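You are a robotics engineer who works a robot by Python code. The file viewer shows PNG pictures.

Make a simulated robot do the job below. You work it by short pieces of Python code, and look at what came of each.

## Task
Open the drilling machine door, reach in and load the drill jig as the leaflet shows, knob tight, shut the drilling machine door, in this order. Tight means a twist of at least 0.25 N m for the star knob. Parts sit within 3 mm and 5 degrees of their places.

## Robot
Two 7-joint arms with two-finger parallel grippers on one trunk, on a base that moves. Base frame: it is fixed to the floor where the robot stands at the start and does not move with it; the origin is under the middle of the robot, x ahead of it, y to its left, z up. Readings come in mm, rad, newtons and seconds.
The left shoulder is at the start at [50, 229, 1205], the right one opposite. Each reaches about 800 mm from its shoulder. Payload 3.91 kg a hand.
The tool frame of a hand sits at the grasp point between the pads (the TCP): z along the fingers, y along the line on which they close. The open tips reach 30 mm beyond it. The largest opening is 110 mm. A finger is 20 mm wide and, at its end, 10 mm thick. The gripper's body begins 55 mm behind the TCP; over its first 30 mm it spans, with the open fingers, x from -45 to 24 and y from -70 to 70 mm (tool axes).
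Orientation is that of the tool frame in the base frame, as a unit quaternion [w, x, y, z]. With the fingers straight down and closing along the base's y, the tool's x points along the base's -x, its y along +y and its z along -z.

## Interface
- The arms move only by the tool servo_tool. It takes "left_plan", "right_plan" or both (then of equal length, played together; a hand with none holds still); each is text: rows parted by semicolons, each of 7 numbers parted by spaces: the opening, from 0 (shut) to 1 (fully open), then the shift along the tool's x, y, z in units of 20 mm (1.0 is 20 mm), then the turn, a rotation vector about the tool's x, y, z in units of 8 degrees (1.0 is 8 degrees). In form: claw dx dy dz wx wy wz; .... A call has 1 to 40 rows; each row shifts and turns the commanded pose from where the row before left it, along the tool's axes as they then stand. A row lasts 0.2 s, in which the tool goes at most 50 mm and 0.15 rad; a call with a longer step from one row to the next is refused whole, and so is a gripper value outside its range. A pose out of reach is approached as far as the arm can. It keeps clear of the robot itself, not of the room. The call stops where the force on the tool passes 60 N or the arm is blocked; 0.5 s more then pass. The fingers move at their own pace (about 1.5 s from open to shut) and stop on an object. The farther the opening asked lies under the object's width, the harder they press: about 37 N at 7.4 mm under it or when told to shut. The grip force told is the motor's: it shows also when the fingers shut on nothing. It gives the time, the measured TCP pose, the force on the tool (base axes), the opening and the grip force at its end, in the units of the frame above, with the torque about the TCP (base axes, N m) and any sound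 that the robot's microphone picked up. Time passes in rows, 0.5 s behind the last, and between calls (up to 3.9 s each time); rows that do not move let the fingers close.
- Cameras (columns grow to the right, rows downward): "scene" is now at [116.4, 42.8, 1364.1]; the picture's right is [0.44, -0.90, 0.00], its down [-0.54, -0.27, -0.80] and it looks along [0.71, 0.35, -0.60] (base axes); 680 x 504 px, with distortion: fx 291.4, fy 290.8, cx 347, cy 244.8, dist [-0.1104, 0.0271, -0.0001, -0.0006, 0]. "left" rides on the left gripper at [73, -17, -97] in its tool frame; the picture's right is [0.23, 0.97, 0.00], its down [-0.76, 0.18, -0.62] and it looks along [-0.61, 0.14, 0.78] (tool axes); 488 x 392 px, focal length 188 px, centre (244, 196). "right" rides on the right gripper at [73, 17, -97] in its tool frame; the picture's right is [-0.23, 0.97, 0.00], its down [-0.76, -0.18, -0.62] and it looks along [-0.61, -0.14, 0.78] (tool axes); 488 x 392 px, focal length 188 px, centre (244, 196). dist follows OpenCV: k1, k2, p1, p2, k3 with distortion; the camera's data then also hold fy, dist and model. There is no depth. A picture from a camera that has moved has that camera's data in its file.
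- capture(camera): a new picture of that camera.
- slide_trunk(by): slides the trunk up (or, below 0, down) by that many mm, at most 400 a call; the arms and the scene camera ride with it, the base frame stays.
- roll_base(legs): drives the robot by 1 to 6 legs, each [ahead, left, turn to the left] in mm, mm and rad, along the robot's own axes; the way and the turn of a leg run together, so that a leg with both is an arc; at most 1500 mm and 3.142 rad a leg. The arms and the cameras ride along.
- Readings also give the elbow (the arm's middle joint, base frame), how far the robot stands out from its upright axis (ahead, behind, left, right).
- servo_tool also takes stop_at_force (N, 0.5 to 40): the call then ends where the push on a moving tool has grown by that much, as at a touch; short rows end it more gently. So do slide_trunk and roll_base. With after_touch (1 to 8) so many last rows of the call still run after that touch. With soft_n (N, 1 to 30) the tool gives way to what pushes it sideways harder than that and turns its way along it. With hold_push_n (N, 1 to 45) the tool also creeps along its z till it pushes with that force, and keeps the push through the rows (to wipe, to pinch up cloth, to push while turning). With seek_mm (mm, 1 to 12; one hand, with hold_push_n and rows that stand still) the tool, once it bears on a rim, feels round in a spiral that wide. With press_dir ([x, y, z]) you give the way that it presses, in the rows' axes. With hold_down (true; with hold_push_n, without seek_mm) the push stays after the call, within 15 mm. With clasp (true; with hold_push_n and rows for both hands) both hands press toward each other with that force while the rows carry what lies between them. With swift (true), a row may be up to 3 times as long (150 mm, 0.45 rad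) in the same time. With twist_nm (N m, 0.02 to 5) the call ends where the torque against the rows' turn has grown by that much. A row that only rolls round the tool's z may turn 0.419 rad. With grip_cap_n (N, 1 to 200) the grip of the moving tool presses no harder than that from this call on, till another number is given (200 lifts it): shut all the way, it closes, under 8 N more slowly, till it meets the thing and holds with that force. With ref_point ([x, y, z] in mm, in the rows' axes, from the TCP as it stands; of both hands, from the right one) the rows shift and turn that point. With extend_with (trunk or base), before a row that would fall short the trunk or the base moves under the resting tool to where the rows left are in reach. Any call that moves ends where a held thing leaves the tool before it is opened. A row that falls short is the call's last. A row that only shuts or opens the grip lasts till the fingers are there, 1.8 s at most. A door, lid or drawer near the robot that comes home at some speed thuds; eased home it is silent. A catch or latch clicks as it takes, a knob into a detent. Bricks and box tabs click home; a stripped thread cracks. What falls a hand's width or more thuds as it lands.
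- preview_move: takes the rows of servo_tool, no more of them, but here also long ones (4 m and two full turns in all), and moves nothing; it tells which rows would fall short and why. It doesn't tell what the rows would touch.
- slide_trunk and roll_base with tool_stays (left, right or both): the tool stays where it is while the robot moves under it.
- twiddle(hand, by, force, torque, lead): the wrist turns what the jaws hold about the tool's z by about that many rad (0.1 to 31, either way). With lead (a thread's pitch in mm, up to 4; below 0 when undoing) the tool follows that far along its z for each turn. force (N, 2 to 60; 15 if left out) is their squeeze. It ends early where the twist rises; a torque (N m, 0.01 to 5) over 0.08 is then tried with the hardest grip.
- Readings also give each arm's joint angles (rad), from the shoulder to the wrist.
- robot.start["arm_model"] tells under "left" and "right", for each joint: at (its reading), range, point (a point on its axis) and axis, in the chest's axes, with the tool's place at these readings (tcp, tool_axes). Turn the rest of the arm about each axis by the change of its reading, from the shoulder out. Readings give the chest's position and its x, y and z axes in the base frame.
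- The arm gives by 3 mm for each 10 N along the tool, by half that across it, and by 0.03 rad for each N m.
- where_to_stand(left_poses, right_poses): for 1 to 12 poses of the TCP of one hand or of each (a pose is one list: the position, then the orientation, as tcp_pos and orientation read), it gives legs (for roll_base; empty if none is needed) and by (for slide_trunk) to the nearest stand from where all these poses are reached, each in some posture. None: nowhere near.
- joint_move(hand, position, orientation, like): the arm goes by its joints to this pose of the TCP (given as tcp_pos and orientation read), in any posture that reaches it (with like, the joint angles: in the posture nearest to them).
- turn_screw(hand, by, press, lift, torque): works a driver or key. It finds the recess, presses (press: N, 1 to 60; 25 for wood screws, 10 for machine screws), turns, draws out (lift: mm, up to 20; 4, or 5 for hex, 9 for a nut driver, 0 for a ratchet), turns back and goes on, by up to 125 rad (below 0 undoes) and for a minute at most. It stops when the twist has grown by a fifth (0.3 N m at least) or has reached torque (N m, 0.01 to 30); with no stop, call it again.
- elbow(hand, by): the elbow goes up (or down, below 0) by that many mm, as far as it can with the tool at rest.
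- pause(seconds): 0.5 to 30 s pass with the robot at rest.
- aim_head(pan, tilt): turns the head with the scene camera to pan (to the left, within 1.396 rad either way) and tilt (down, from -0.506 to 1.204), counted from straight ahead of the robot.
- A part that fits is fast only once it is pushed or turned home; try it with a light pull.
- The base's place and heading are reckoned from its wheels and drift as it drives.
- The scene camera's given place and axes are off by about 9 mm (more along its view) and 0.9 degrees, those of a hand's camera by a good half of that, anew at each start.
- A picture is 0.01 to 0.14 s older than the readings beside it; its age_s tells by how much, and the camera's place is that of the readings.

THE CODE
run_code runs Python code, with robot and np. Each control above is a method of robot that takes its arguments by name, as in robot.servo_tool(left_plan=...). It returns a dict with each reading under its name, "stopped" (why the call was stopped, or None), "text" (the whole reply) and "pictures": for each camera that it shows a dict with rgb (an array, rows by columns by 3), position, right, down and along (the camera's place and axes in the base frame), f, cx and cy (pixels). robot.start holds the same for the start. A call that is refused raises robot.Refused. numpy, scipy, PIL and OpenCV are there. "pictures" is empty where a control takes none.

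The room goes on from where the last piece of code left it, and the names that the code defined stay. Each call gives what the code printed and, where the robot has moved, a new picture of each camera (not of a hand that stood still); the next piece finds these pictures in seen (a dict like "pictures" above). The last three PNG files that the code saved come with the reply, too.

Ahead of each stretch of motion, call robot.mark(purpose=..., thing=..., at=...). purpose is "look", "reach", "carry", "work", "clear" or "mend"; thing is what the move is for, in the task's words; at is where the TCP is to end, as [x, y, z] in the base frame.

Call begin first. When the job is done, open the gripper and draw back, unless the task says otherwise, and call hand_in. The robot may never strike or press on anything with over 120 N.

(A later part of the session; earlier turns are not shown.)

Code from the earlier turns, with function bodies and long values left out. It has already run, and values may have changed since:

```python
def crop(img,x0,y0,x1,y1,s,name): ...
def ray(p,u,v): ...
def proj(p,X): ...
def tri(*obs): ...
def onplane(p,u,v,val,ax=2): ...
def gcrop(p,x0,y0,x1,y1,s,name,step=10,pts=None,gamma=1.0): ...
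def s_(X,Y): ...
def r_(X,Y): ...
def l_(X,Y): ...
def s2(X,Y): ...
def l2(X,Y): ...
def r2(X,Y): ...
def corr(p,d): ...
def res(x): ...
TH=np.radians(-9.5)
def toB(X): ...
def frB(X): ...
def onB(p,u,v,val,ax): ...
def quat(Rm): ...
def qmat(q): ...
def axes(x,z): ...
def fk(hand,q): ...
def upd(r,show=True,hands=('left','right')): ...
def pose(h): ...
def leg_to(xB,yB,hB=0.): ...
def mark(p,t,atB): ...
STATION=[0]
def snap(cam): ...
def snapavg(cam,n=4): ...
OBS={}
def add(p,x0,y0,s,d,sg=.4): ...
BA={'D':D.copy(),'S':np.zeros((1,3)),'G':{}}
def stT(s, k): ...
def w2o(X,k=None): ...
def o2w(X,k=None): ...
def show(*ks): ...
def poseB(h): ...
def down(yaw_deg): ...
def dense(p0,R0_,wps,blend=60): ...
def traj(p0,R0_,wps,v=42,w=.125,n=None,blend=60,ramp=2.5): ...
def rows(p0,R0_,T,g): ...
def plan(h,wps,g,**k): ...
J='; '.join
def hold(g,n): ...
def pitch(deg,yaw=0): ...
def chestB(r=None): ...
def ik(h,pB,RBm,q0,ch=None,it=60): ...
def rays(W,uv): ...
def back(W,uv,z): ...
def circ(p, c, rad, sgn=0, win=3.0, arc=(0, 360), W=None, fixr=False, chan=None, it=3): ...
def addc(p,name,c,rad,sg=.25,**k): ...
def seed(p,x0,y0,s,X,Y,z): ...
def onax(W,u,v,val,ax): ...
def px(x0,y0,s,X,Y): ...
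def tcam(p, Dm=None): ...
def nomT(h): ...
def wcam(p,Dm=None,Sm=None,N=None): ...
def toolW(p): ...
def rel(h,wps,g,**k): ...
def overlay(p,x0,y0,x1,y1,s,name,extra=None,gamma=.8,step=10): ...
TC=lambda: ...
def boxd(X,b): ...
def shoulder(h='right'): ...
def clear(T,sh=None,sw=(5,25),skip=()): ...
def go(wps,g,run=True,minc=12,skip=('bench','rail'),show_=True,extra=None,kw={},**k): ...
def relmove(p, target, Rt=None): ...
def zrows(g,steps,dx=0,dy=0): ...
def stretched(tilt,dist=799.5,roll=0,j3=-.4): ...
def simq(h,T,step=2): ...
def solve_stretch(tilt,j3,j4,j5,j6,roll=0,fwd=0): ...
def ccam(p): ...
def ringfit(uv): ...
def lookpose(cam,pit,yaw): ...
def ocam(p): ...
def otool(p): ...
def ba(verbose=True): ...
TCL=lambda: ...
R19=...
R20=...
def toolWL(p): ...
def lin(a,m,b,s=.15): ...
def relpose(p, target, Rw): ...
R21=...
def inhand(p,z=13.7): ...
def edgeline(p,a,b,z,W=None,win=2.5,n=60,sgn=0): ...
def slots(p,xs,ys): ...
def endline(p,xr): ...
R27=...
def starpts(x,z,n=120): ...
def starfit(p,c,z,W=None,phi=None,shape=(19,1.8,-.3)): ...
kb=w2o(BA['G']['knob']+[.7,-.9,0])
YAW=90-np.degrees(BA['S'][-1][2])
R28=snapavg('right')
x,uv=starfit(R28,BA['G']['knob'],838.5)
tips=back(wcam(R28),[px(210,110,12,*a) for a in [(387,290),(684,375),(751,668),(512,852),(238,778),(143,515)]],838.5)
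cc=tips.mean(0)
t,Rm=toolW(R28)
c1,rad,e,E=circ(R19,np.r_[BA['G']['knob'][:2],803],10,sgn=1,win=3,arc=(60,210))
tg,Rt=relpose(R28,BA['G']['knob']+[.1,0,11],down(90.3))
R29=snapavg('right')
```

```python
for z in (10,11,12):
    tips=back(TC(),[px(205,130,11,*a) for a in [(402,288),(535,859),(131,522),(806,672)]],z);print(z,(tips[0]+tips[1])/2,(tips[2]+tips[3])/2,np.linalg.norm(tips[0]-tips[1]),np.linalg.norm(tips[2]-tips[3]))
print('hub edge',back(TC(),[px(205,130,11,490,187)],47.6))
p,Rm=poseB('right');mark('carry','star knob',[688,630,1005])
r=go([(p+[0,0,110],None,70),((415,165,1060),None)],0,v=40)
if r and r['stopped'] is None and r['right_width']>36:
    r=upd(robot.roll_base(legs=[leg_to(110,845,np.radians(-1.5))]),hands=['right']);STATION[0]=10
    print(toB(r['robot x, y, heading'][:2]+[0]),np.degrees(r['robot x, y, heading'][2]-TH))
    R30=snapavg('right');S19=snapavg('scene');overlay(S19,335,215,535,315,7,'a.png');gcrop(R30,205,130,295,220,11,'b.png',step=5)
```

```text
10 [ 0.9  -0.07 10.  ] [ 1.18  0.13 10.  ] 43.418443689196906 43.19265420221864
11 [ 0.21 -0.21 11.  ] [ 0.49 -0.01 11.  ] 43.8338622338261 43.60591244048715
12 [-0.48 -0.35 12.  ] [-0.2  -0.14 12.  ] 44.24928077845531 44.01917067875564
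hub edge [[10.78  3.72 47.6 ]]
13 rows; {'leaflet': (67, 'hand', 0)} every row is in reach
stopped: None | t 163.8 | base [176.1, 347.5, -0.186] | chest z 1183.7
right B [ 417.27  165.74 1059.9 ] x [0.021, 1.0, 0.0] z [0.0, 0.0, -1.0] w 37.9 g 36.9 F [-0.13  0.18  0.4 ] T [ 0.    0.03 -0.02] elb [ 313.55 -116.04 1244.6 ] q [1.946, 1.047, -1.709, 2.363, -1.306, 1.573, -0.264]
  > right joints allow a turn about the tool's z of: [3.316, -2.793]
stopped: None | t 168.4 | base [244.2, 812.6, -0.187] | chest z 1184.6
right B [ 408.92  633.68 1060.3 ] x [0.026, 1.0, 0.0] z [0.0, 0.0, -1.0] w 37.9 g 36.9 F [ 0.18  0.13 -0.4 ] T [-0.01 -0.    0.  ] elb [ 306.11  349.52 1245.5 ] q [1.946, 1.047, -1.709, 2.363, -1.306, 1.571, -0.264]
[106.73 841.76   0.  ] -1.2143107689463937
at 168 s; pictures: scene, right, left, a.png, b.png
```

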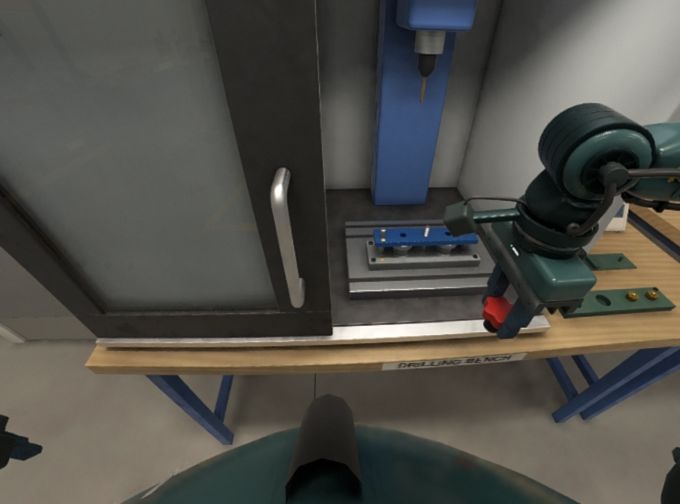

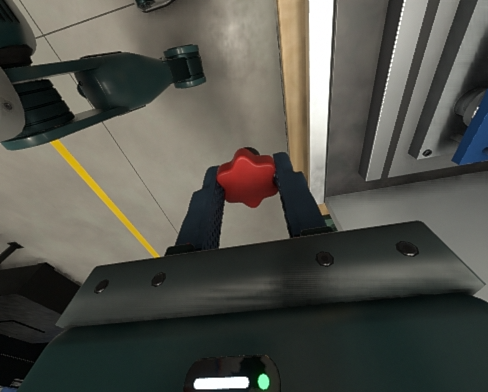

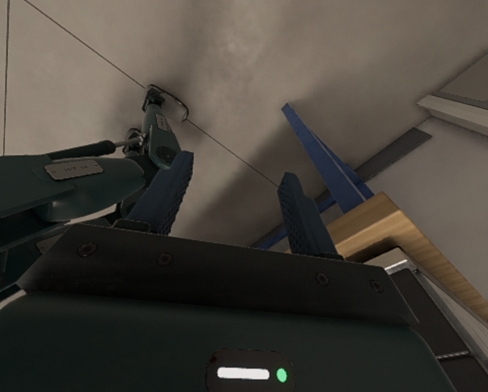

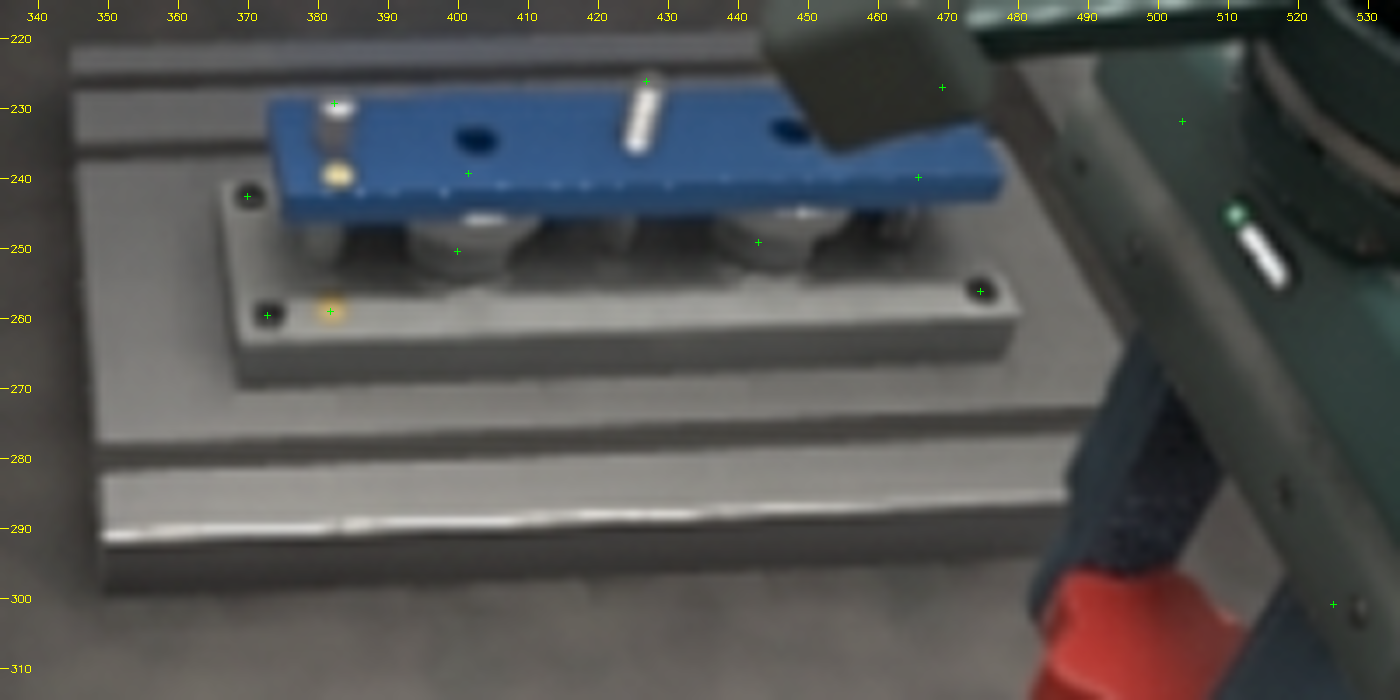

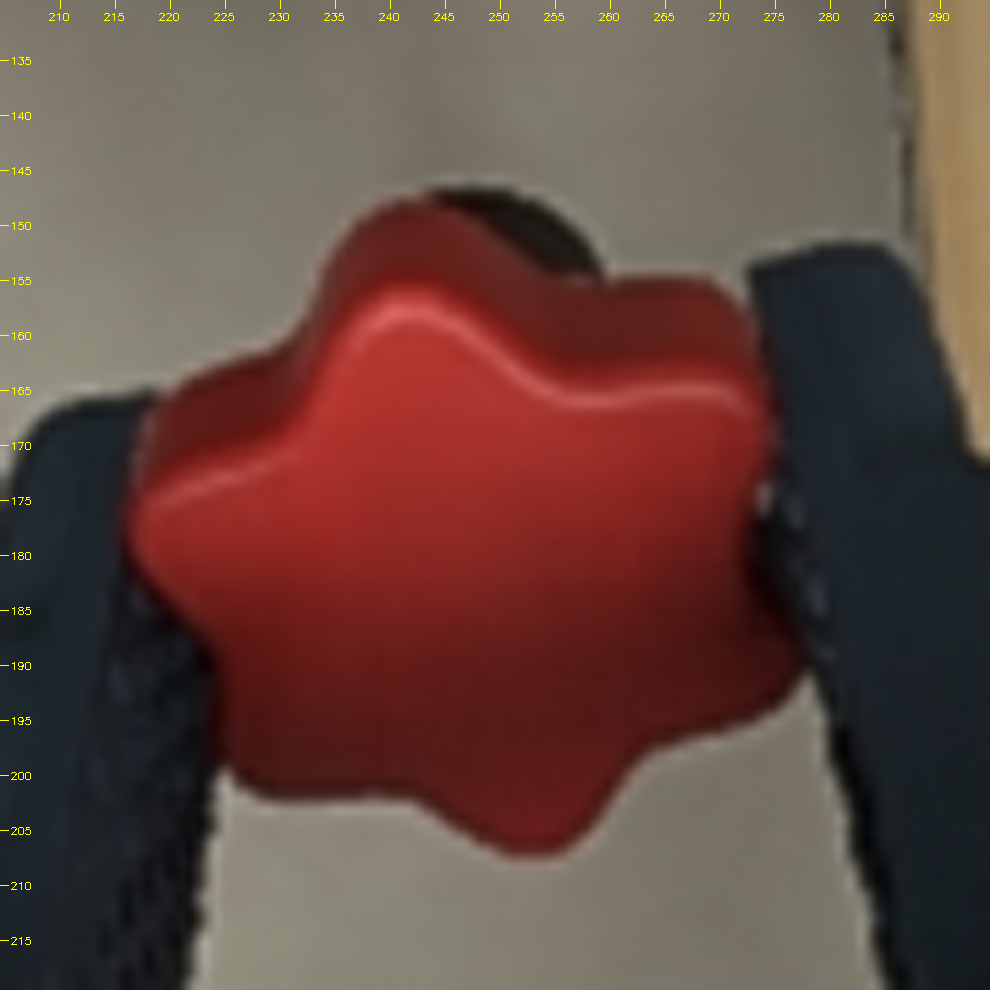

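```python
add(S19,335,215,7,{'jig screw':(269,315),'jig screw BL':(250,196),'jig screw FR':(982,291),'jig dot':(331,311),'jig pinL top':(338,107)},.4)
ba(False);h=w2o(BA['G']['stud top']);YAW=90-np.degrees(BA['S'][-1][2]);print(h,YAW)
mark('carry','star knob',[h[0],h[1],1005])
r=go([((h[0]-60,h[1],1062),down(YAW),50),((h[0],h[1],1046),None)],0,v=36)
R31=snapavg('right');overlay(R31,170,0,330,220,6,'a.png')
```

```text
[690.22 630.59 959.91] 88.44515017107238
11 rows; {'wallR': (43, 'fore', 8), 'head': (59, 'hand', 10)} every row is in reach
stopped: None | t 171.1 | base [244.2, 812.6, -0.187] | chest z 1185.0
right B [ 691.2   630.63 1044.9 ] x [0.026, 1.0, 0.002] z [0.001, 0.002, -1.0] w 37.9 g 36.5 F [-1.51  0.56 -0.3 ] T [-0.02 -0.01  0.03] elb [ 427.43  478.81 1231.6 ] q [1.749, 0.471, -1.74, 1.08, -1.389, 1.569, -0.97]
  > right joints allow a turn about the tool's z of: [4.014, -1.92]
at 171 s; pictures: scene, right, a.png
```

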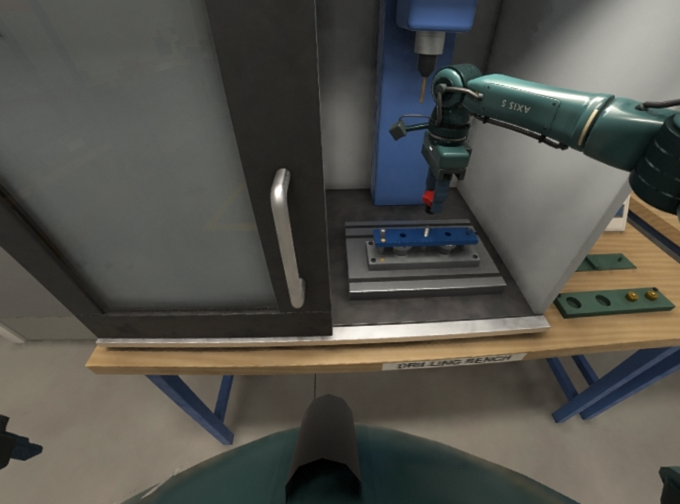

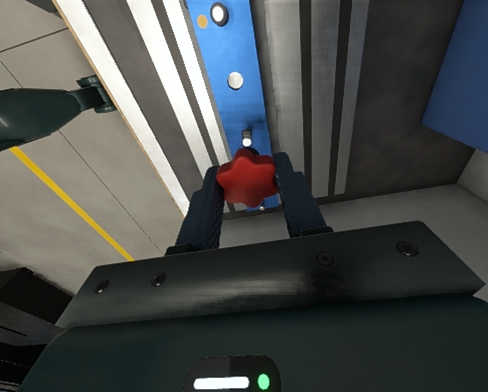

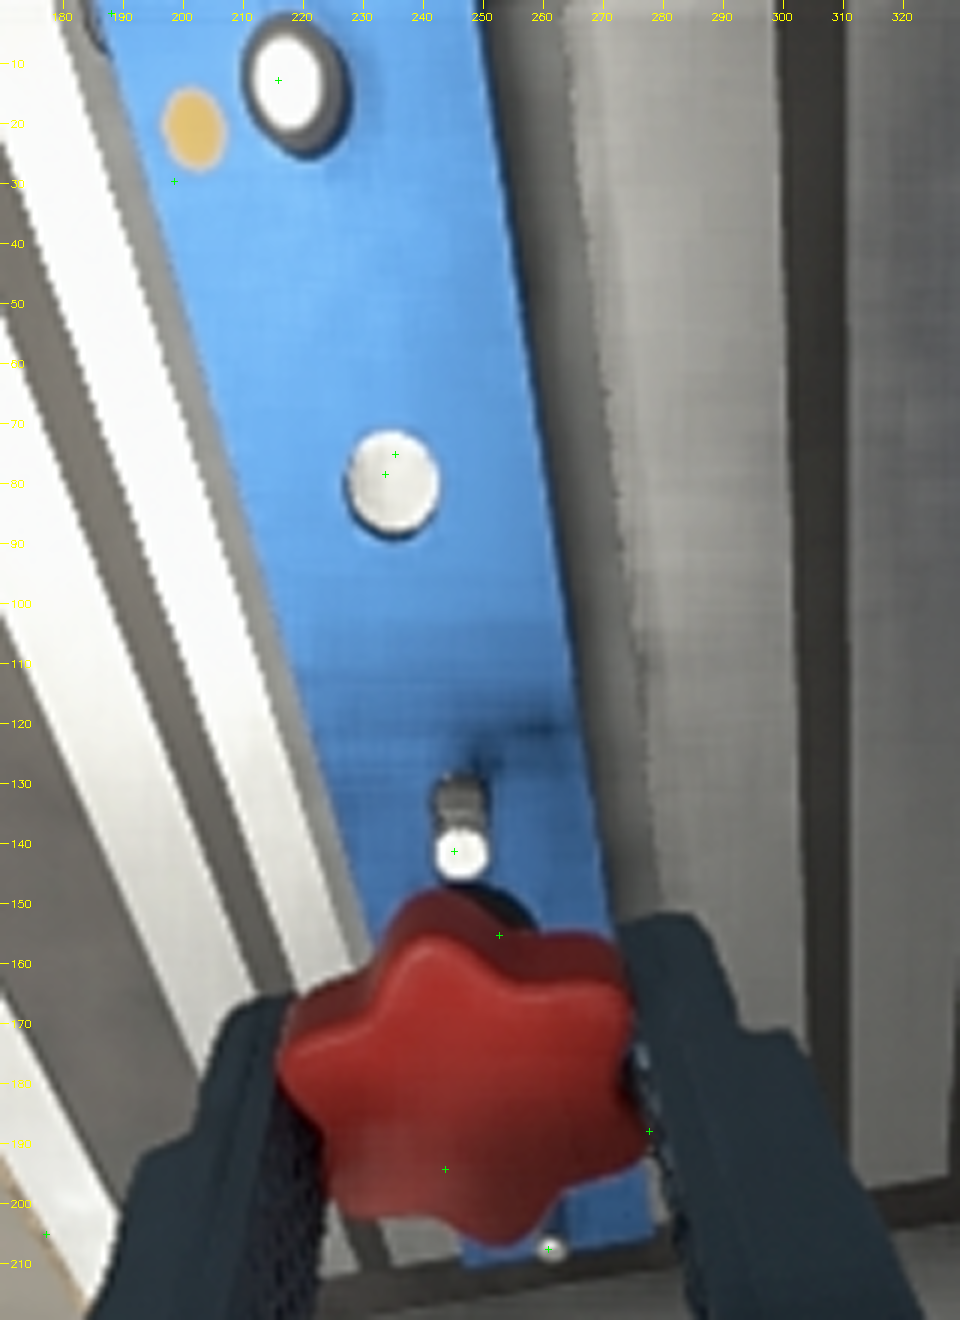

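```python
addc(R31,'stud top',seed(R31,170,0,6,461,854,959.9),4,sgn=-1,win=1.5);addc(R31,'jig pinL top',seed(R31,170,0,6,287,82,954.8),3.6,sgn=-1,win=1.5,sg=.3)
add(R31,170,0,6,{'pinR top':(551,1249)},.3)
ba();t,Rm=toolW(R31);print(t,Rm[:,2].round(4).tolist())
for k in ('jig pinL top','stud top','pinR top'): print(k,BA['G'][k],(BA['G'][k]-t)@Rm)
for z in (47,48,49):
    c1,rad,e,E=circ(R30,[.3,0,z],10.55,W=TC(),win=1.5,sgn=1,arc=(-5,60),fixr=True);print('hub',c1,rad,e)
```

```text
stud top 65 [689.7  650.17 959.9 ] r 4.22 err 0.1 72
jig pinL top 65 [690.03 745.09 954.8 ] r 3.9 err 0.05 72
cost 110.0 n 895 F [ 9.62  1.01 29.62] D [[-2.1, -1.31, 2.96, -0.16, -0.14, -0.03], [4.28, -2.58, -0.26, -0.14, 0.12, 0.0]] S [-8.02  4.56  1.6 ]
  outlier jig pinL top 15 [-0.9  -0.09]
[ 689.64  650.88 1044.83] [-0.0013, 0.0021, -1.0]
jig pinL top [689.12 745.77 954.49] [94.7  -0.16 90.54]
stud top [688.74 650.96 959.93] [-0.1 -0.8 84.9]
pinR top [688.12 556.02 955.13] [-95.05  -1.66  89.5 ]
hub [ 1.11 -0.02 47.  ] 10.550032680550414 0.08351786744176515
hub [ 0.68 -0.1  48.  ] 10.5500339689735 0.08445508629005438
hub [ 0.24 -0.17 49.  ] 10.550036266154057 0.08334601898875604
at 171 s; pictures: none, as the robot has not moved
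```

```python
z0=poseB('right')[0][2]
r=upd(robot.servo_tool(right_plan=J(zrows(0,[5]*6+[3]+[2]*9,dx=-.6,dy=-.7)),stop_at_force=5),hands=['right'])
print('went down',z0-poseB('right')[0][2])
R32=snapavg('right');S20=snapavg('scene');gcrop(S20,380,185,480,265,12,'c.png',gamma=.7);print(toolW(R32)[0]);overlay(R32,170,0,330,220,5,'a.png')
```

```text
stopped: None | t 174.7 | base [244.2, 812.6, -0.187] | chest z 1185.0
right B [690.52 630.41 994.2 ] x [0.026, 1.0, 0.0] z [0.0, 0.0, -1.0] w 37.9 g 36.7 F [ 0.44  0.38 -0.7 ] T [-0.04  0.04 -0.03] elb [ 429.97  481.26 1206.8 ] q [1.669, 0.48, -1.759, 1.101, -1.428, 1.484, -0.962]
  > right joints allow a turn about the tool's z of: [4.014, -1.92]
went down 50.700000000000045
[687.74 651.07 994.13]
at 175 s; pictures: scene, right, c.png, a.png
```

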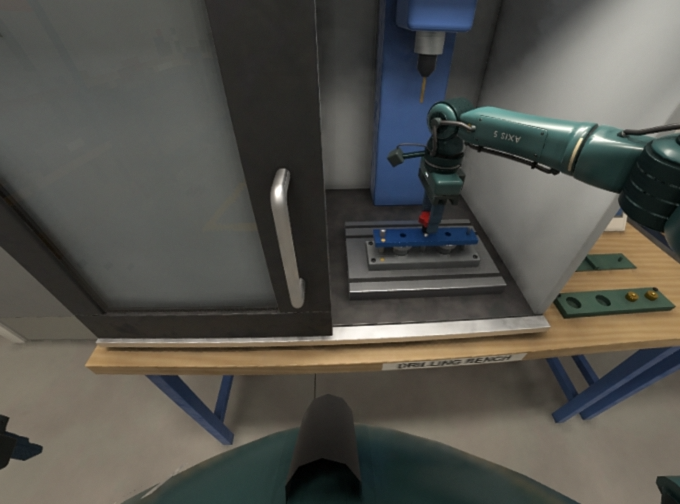

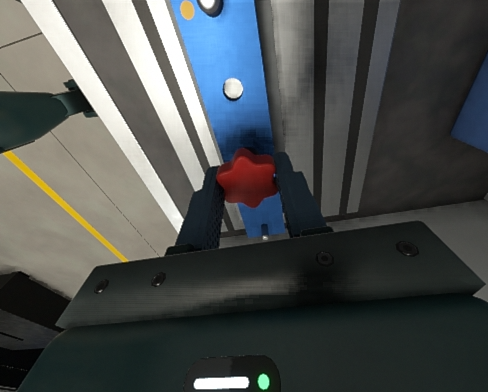

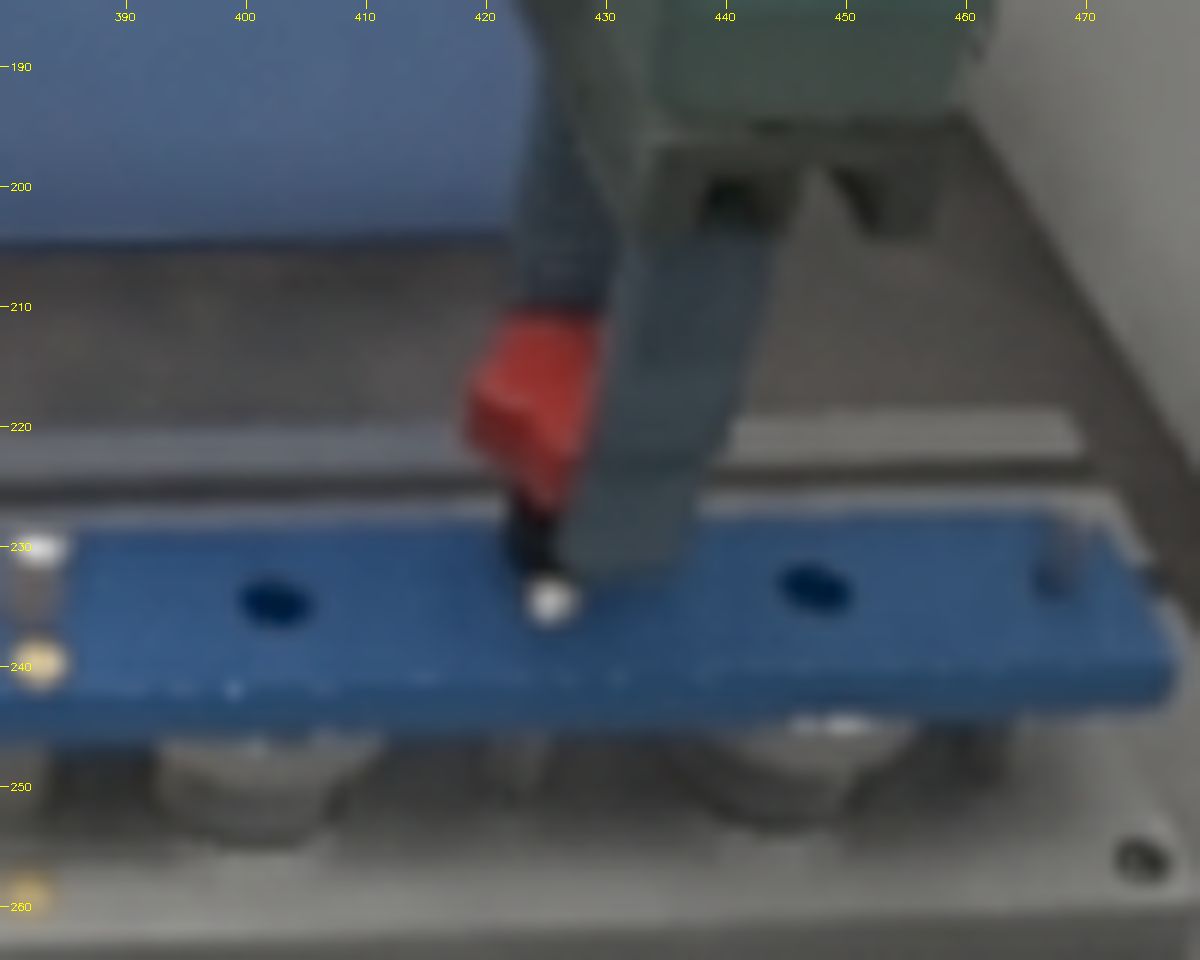

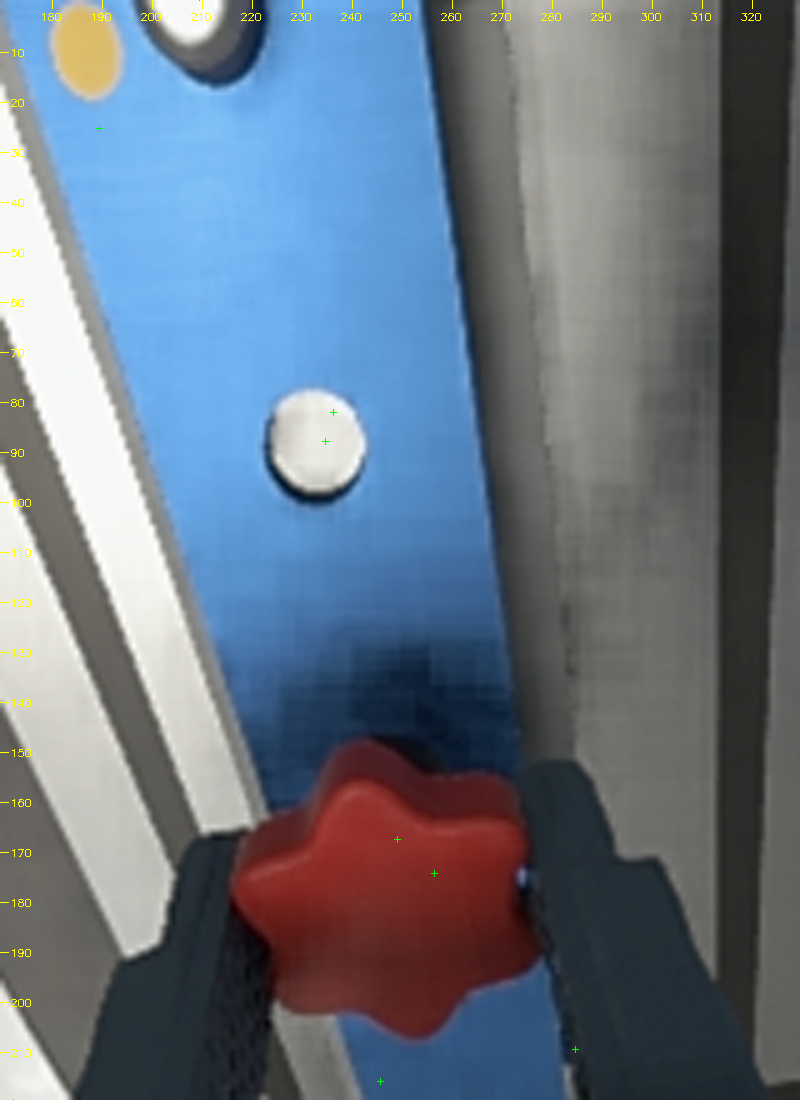

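```python
r=upd(robot.servo_tool(right_plan=J(zrows(0,[1.5]*8)),stop_at_force=4),hands=['right'])
R33=snapavg('right');print(toolW(R33)[0],r['text'])
```

```text
stopped: stopped in row 4 (right hand): the force on the tool changed by as much as was asked; the commanded pose now lies on the row's line, as far along as the tool got | t 176.1 | base [244.2, 812.6, -0.187] | chest z 1185.0
right B [690.83 630.37 990.4 ] x [0.026, 1.0, 0.001] z [-0.002, 0.001, -1.0] w 37.9 g 37.0 F [-1.89 -0.82 -0.8 ] T [-0.04  0.04  0.  ] elb [ 431.74  478.52 1207.  ] q [1.66, 0.48, -1.761, 1.098, -1.431, 1.477, -0.962]
  > right joints allow a turn about the tool's z of: [4.014, -1.92]
  > stopped in row 4 (right hand): the force on the tool changed by as much as was asked; the commanded pose now lies on the row's line, as far along as the tool got
[689.38 650.02 989.99] clock: 176.1
left_tcp_pos: [514.5, 1221.8, 864.7]
left_orientation: [0.0, 0.609, 0.793, 0.0]
left_wrist_force: [0.1, -0.5, 0.0]
left_wrist_torque: [0.0, 0.0, -0.01]
left_width: 68.3
left_grasp_force: 0.1
left_joint angles: [1.475, 2.028, -2.033, 2.276, 1.227, -1.131, -0.808]
left_elbow: [270.8, 1332.5, 1183.4]
right_tcp_pos: [785.4, 507.7, 990.4]
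right_orientation: [-0.001, 0.771, 0.636, 0.0]
right_wrist_force: [-2.0, -0.5, -0.8]
right_wrist_torque: [-0.03, 0.05, 0.0]
right_width: 37.9
right_grasp_force: 37.0
right_joint angles: [1.66, 0.48, -1.761, 1.098, -1.431, 1.477, -0.962]
right_elbow: [504.8, 400.7, 1207.0]
right joints allow a turn about the tool's z of: [4.014, -1.92]
trunk travel left (down, up): [-405.0, 98.0]
robot x, y, heading: [244.2, 812.6, -0.187]
stands out: [646.0, 295.0, 577.0, 422.0]
chest position: [244.1, 813.9, 1185.0]
chest axes: [[0.9824, -0.1867, 0.0001], [0.1867, 0.9824, 0.0], [-0.0001, 0.0, 1.0]]
head pan, tilt: [-0.052, 0.721]
stopped in row 4 (right hand): the force on the tool changed by as much as was asked; the commanded pose now lies on the row's line, as far along as the tool got
at 176 s; pictures: scene, right
```

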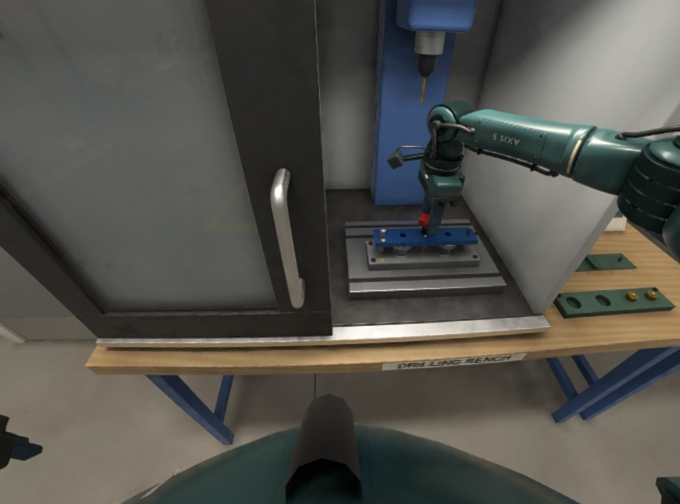

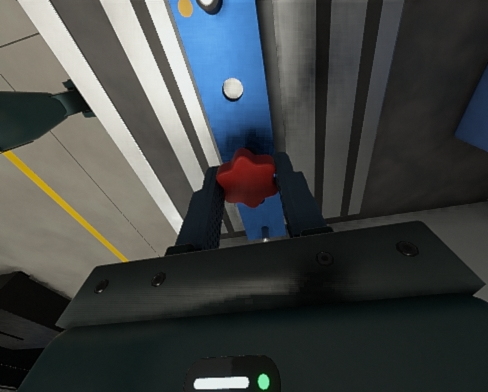

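```python
mark('work','star knob',poseB('right')[0]-[0,0,4.5])
r=upd(robot.twiddle(hand='right',by=25,force=15,torque=.4,lead=1.5),hands=['right'])
print({k:v for k,v in r.items() if not k.startswith(('left','right','text','pict','chest','robot'))})
R34=snapavg('right');S21=snapavg('scene');gcrop(S21,380,185,480,265,12,'c.png',gamma=.7);print(toolW(R34)[0]);gcrop(R34,190,110,310,230,8,'a.png')
```

```text
stopped: None | t 237.8 | base [244.2, 812.6, -0.187] | chest z 1186.4
right B [689.62 630.97 985.6 ] x [-0.524, -0.852, -0.008] z [0.006, 0.006, -1.0] w 58.6 g 0.0 F [0.  0.  0.3] T [0.   0.   0.02] elb [ 429.51  479.16 1160.4 ] q [1.466, 0.487, -1.407, 1.112, -1.705, 1.625, 2.712]
  > left_mean force: [0.13, -0.22, -0.05]
  > right_mean force: [0.11, 0.09, -0.14]
  > fingers rolled: 19.373
  > strokes: 7
{'stopped': None, 'clock': 237.8, 'trunk travel left (down, up)': [-405.0, 98.0], 'stands out': [650.0, 295.0, 578.0, 424.0], 'head pan, tilt': [-0.052, 0.721], 'fingers rolled': 19.373, 'strokes': 7}
[688.56 652.4  987.46]
at 238 s; pictures: scene, right, c.png, a.png
```

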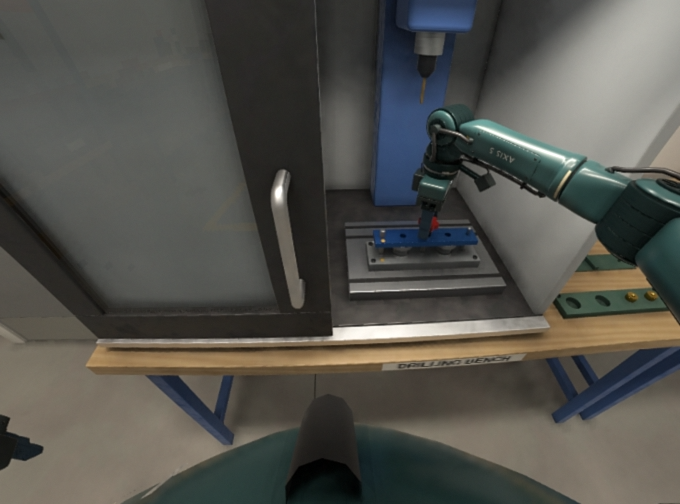

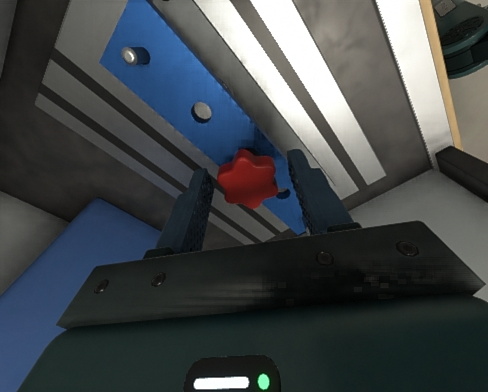

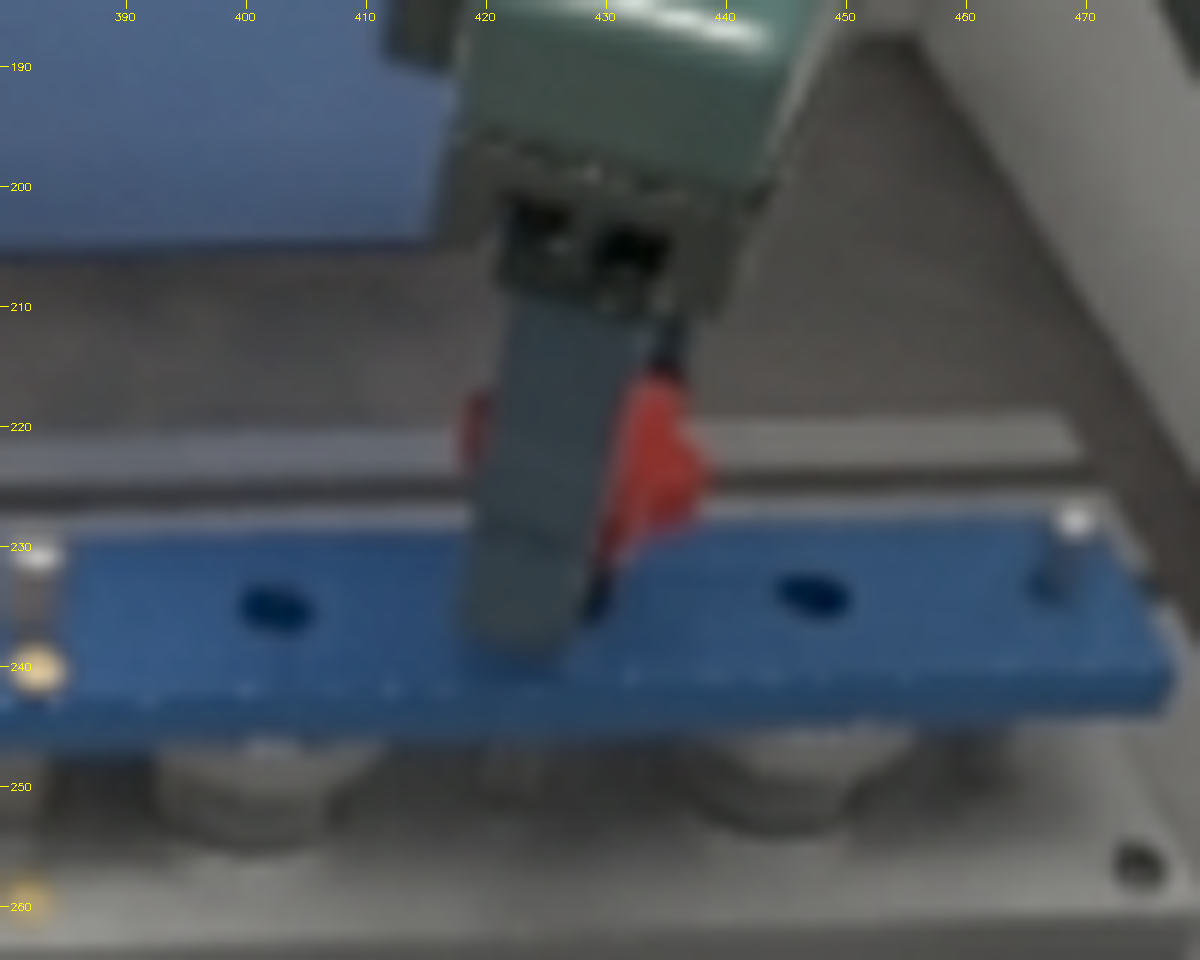

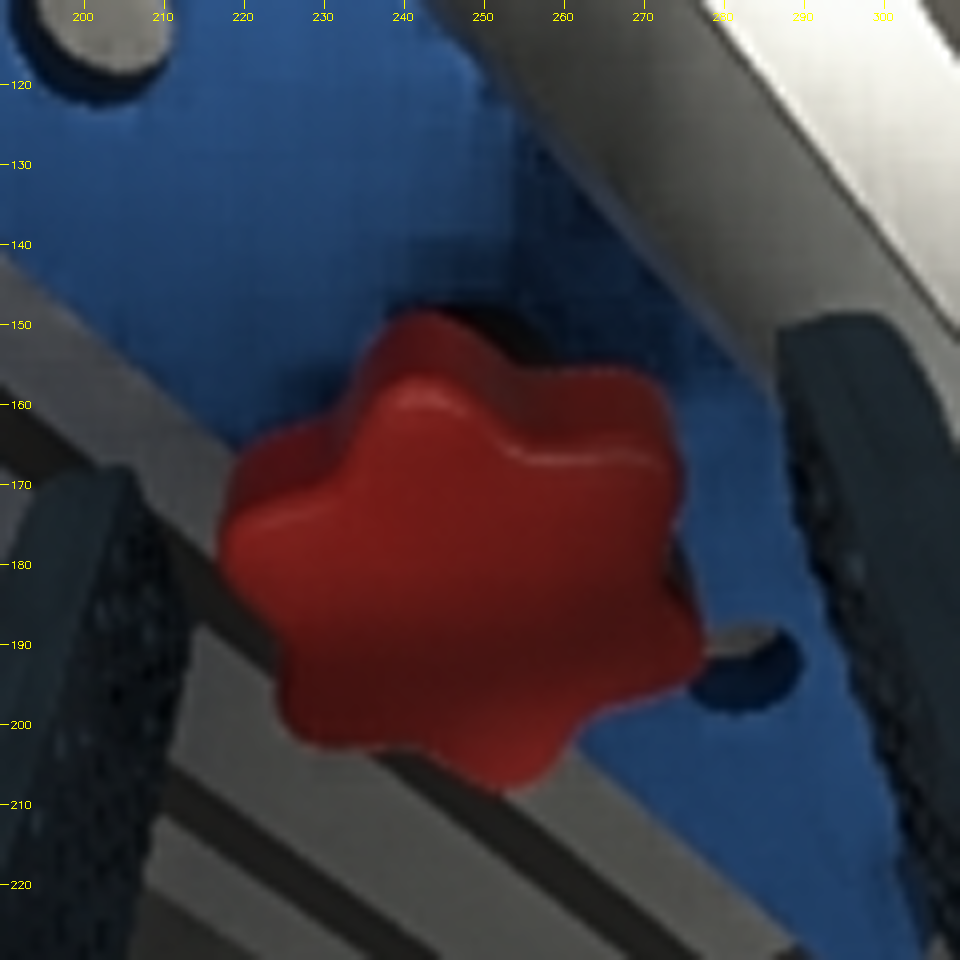

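```python
print(r['text'][-420:])
addc(R34,'pinR top',BA['G']['pinR top'],2.5,sgn=-1,win=3,sg=.4)
PZ=937.4
def holeW(p,y,win=2.5): 
    d=BA['G']['jig pinL top']-BA['G']['pinR top'];d[2]=0;d/=np.linalg.norm(d);c0=np.r_[BA['G']['stud top'][:2],PZ]+y*d
    return c0,circ(p,c0,7.05,sgn=1,win=win,chan=(-1,0,1))
for p_,y in ((R31,50),(R32,50),(R33,50),(R34,-50)):
    c0,(c1,rad,e,E)=holeW(p_,y,3);print(p_['i'],c0,c1,rad,e)
for z in (10,11,12):
    tips=back(TC(),[px(190,110,8,*a) for a in [(420,376),(513,791),(218,548),(707,660)]],z);print(z,(tips[0]+tips[1])/2,(tips[2]+tips[3])/2,np.linalg.norm(tips[0]-tips[1]),np.linalg.norm(tips[2]-tips[3]))
```

```text
right_joint angles: [1.466, 0.487, -1.407, 1.112, -1.705, 1.625, 2.712]
right_elbow: [502.7, 401.7, 1160.4]
trunk travel left (down, up): [-405.0, 98.0]
robot x, y, heading: [244.2, 812.6, -0.187]
stands out: [650.0, 295.0, 578.0, 424.0]
chest position: [244.3, 815.4, 1186.4]
chest axes: [[0.9824, -0.1868, 0.0], [0.1868, 0.9824, 0.0], [0.0, 0.0, 1.0]]
head pan, tilt: [-0.052, 0.721]
fingers rolled: 19.373
strokes: 7
pinR top 69 [688.41 556.91 955.13] r 2.53 err 0.17 72
65 [689.   700.96 937.4 ] [689.48 701.52 937.4 ] 7.120755132433024 0.06365896120501713
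66 [689.   700.96 937.4 ] [688.36 702.51 937.4 ] 7.100093609386772 0.06561070390604051
68 [689.   700.96 937.4 ] [690.07 701.94 937.4 ] 7.121850235744488 0.052921722166489715
69 [688.47 600.96 937.4 ] [688.79 602.71 937.4 ] 7.250888586966292 0.06994124839398452
10 [ 0.14  0.24 10.  ] [ 0.13  0.07 10.  ] 43.627869910720136 43.36018431784983
11 [-0.56  0.11 11.  ] [-0.56 -0.07 11.  ] 44.04530839641066 43.775061544676284
12 [-1.26 -0.03 12.  ] [-1.26 -0.21 12.  ] 44.462746882101186 44.189938771502746
at 238 s; pictures: none, as the robot has not moved
```

```python
r=upd(robot.twiddle(hand='right',by=10,force=15,torque=.4,lead=1.5),hands=['right'])
print({k:v for k,v in r.items() if not k.startswith(('left','right','text','pict','chest','robot'))})
R35=snapavg('right');S22=snapavg('scene');gcrop(S22,380,185,480,265,12,'c.png',gamma=.7);print(toolW(R35)[0]);gcrop(R35,190,110,310,230,8,'a.png')
```

```text
stopped: the twist at the wrist rose to the torque asked for | t 281.3 | base [244.2, 812.6, -0.187] | chest z 1186.4
right B [691.43 631.07 983.9 ] x [0.904, 0.428, 0.011] z [0.007, 0.013, -1.0] w 58.6 g 0.0 F [-0.72  0.08 -0.1 ] T [0.01 0.01 0.01] elb [ 430.95  475.96 1159.1 ] q [1.471, 0.49, -1.422, 1.108, -1.686, 1.609, 0.145]
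  > left_mean force: [-0.18, 0.08, 0.1]
  > right_mean force: [0.13, -0.04, -0.06]
  > fingers rolled: 6.336
  > strokes: 5
  > stopped: the twist at the wrist rose to the torque asked for
{'stopped': 'the twist at the wrist rose to the torque asked for', 'clock': 281.3, 'trunk travel left (down, up)': [-406.0, 97.0], 'stands out': [687.0, 295.0, 578.0, 424.0], 'head pan, tilt': [-0.052, 0.721], 'fingers rolled': 6.336, 'strokes': 5}
[688.51 650.28 983.8 ]
at 281 s; pictures: scene, right, c.png, a.png
```

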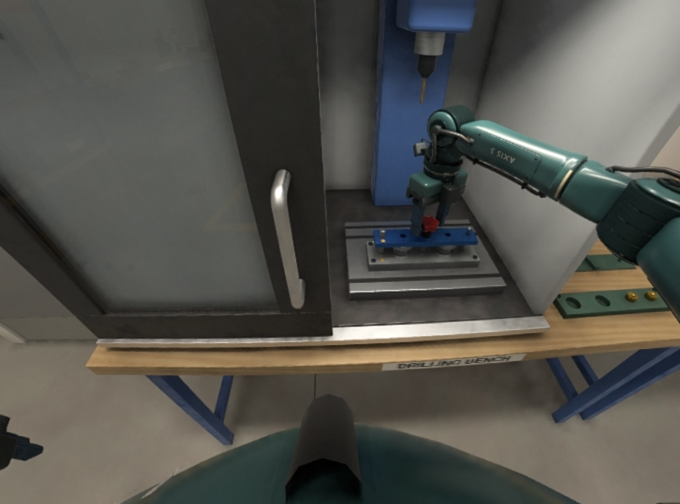

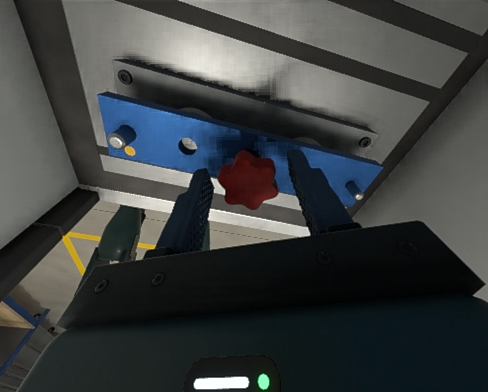

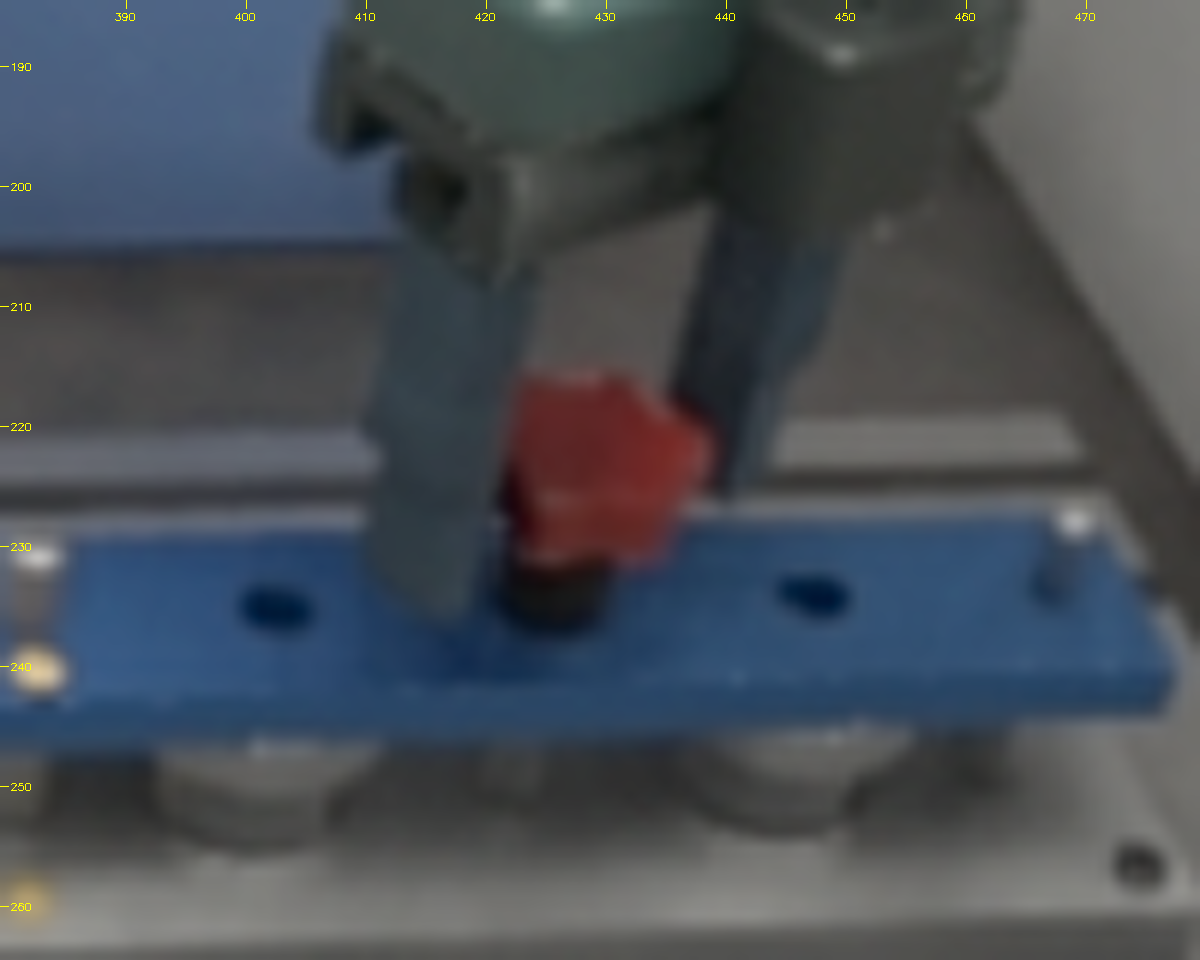

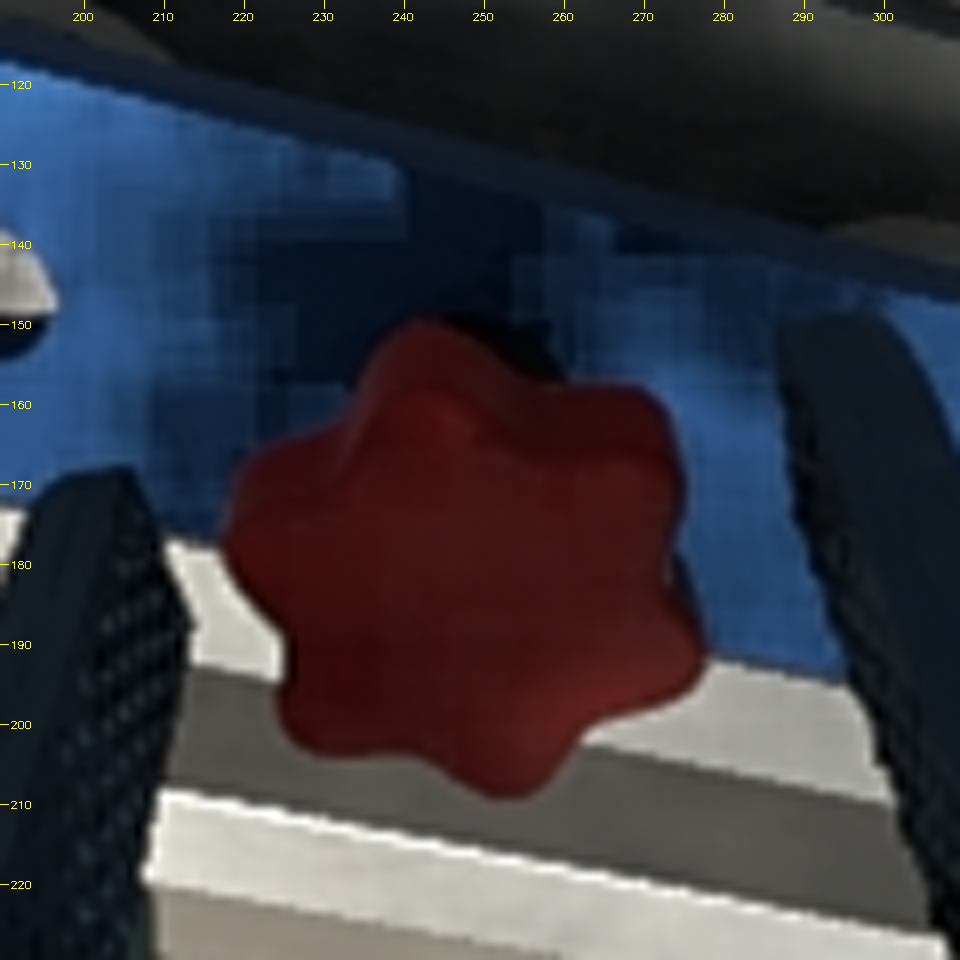

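```python
c1,rad,e,E=circ(R19,np.r_[BA['G']['blankR'][:2],817],16.3,sgn=1,win=3)
for z in (815,817,819):
    c1,rad,e,E=circ(R19,np.r_[BA['G']['blankR'][:2],z],16.3,sgn=1,win=3);c2,rad2,e,E=circ(R20,np.r_[BA['G']['blankR'][:2],z],16.3,sgn=1,win=3);c3,rad3,e,E=circ(R21,np.r_[BA['G']['blankR'][:2],z],16.3,sgn=1,win=4);print(z,c1[:2],c2[:2],c3[:2],round(rad,2),round(rad2,2),round(rad3,2))
gcrop(R29,5,130,85,195,12,'a.png',step=5,pts=np.r_[tuple(proj(wcam(R29),[BA['G']['bushR']*[1,1,0]+[11.1*np.cos(a),11.1*np.sin(a),z] for a in np.linspace(0,6.28,30)]) for z in (831.3,818))])
YAW=90-np.degrees(BA['S'][-1][2]);p,Rm=poseB('right')
mark('clear','star knob',[395,490,1020])
wps=[(p+[0,0,60],None,30),((420,625,1035),down(75),70),((395,490,1010),down(YAW))]
print(clear(traj(p,Rm,wps),sw=(-12,10),skip=('rail',)))
r=go(wps,(.53,.34,.3,.8))
if r and r['stopped'] is None:
    b=w2o(BA['G']['bushL']);mark('reach','first bush for the drill jig',b+[0,0,20])
    r=upd(robot.roll_base(legs=[leg_to(110,675,np.radians(-1.5))]),hands=['right']);STATION[0]=11
    print(toB(r['robot x, y, heading'][:2]+[0]),np.degrees(r['robot x, y, heading'][2]-TH))
    r=go([((440,200,975),None,100),(b+[0,0,100],down(YAW),35),(b+[0,0,60],None)],.34,v=40)
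    R36=snapavg('right');overlay(R36,190,60,320,220,7,'b.png')
```

```text
815 [572.12 221.74] [569.14 220.83] [567.24 220.21] 17.15 17.18 17.37
817 [571.78 222.03] [570.82 221.61] [569.87 221.46] 17.02 16.99 17.08
819 [571.45 222.32] [572.5  222.39] [572.5 222.7] 16.89 16.81 16.8
{'wallR': (41, 'fore', 2), 'head': (68, 'hand', 1), 'drill': (61, 'hand', 1)}
15 rows; {'wallR': (42, 'fore', 2), 'head': (68, 'hand', 1), 'drill': (61, 'hand', 1)} every row is in reach
stopped: None | t 284.7 | base [244.2, 812.6, -0.187] | chest z 1186.4
right B [ 392.59  489.51 1009.8 ] x [0.034, 0.999, -0.002] z [-0.001, -0.002, -1.0] w 37.4 g 0.1 F [-0.03  0.81  0.6 ] T [-0.02  0.04 -0.01] elb [ 157.98  305.26 1192.5 ] q [1.333, 1.592, -1.279, 2.349, -1.527, 1.607, -0.801]
  > right joints allow a turn about the tool's z of: [3.665, -2.094]
stopped: None | t 286.6 | base [219.5, 651.6, -0.191] | chest z 1186.8
right B [ 394.68  320.13 1009.8 ] x [0.038, 0.999, -0.002] z [-0.001, -0.002, -1.0] w 37.4 g 0.1 F [ 0.81 -0.57 -0.9 ] T [ 0.02 -0.04  0.02] elb [ 156.09  135.42 1188.4 ] q [1.335, 1.592, -1.278, 2.349, -1.527, 1.611, -0.799]
[108.94 678.89   0.  ] -1.4434938869987233
11 rows; {} every row is in reach
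stopped: None | t 289.2 | base [219.4, 651.2, -0.191] | chest z 1186.4
right B [557.23 132.18 891.3 ] x [0.028, 1.0, 0.002] z [0.001, 0.002, -1.0] w 37.4 g 0.1 F [ 0.39  0.67 -0.4 ] T [-0.    0.03  0.01] elb [ 263.84  159.23 1141.8 ] q [1.154, 1.208, -1.328, 1.213, -1.653, 1.379, -1.574]
  > right joints allow a turn about the tool's z of: [4.538, -1.396]
at 289 s; pictures: scene, right, left, a.png, b.png
```

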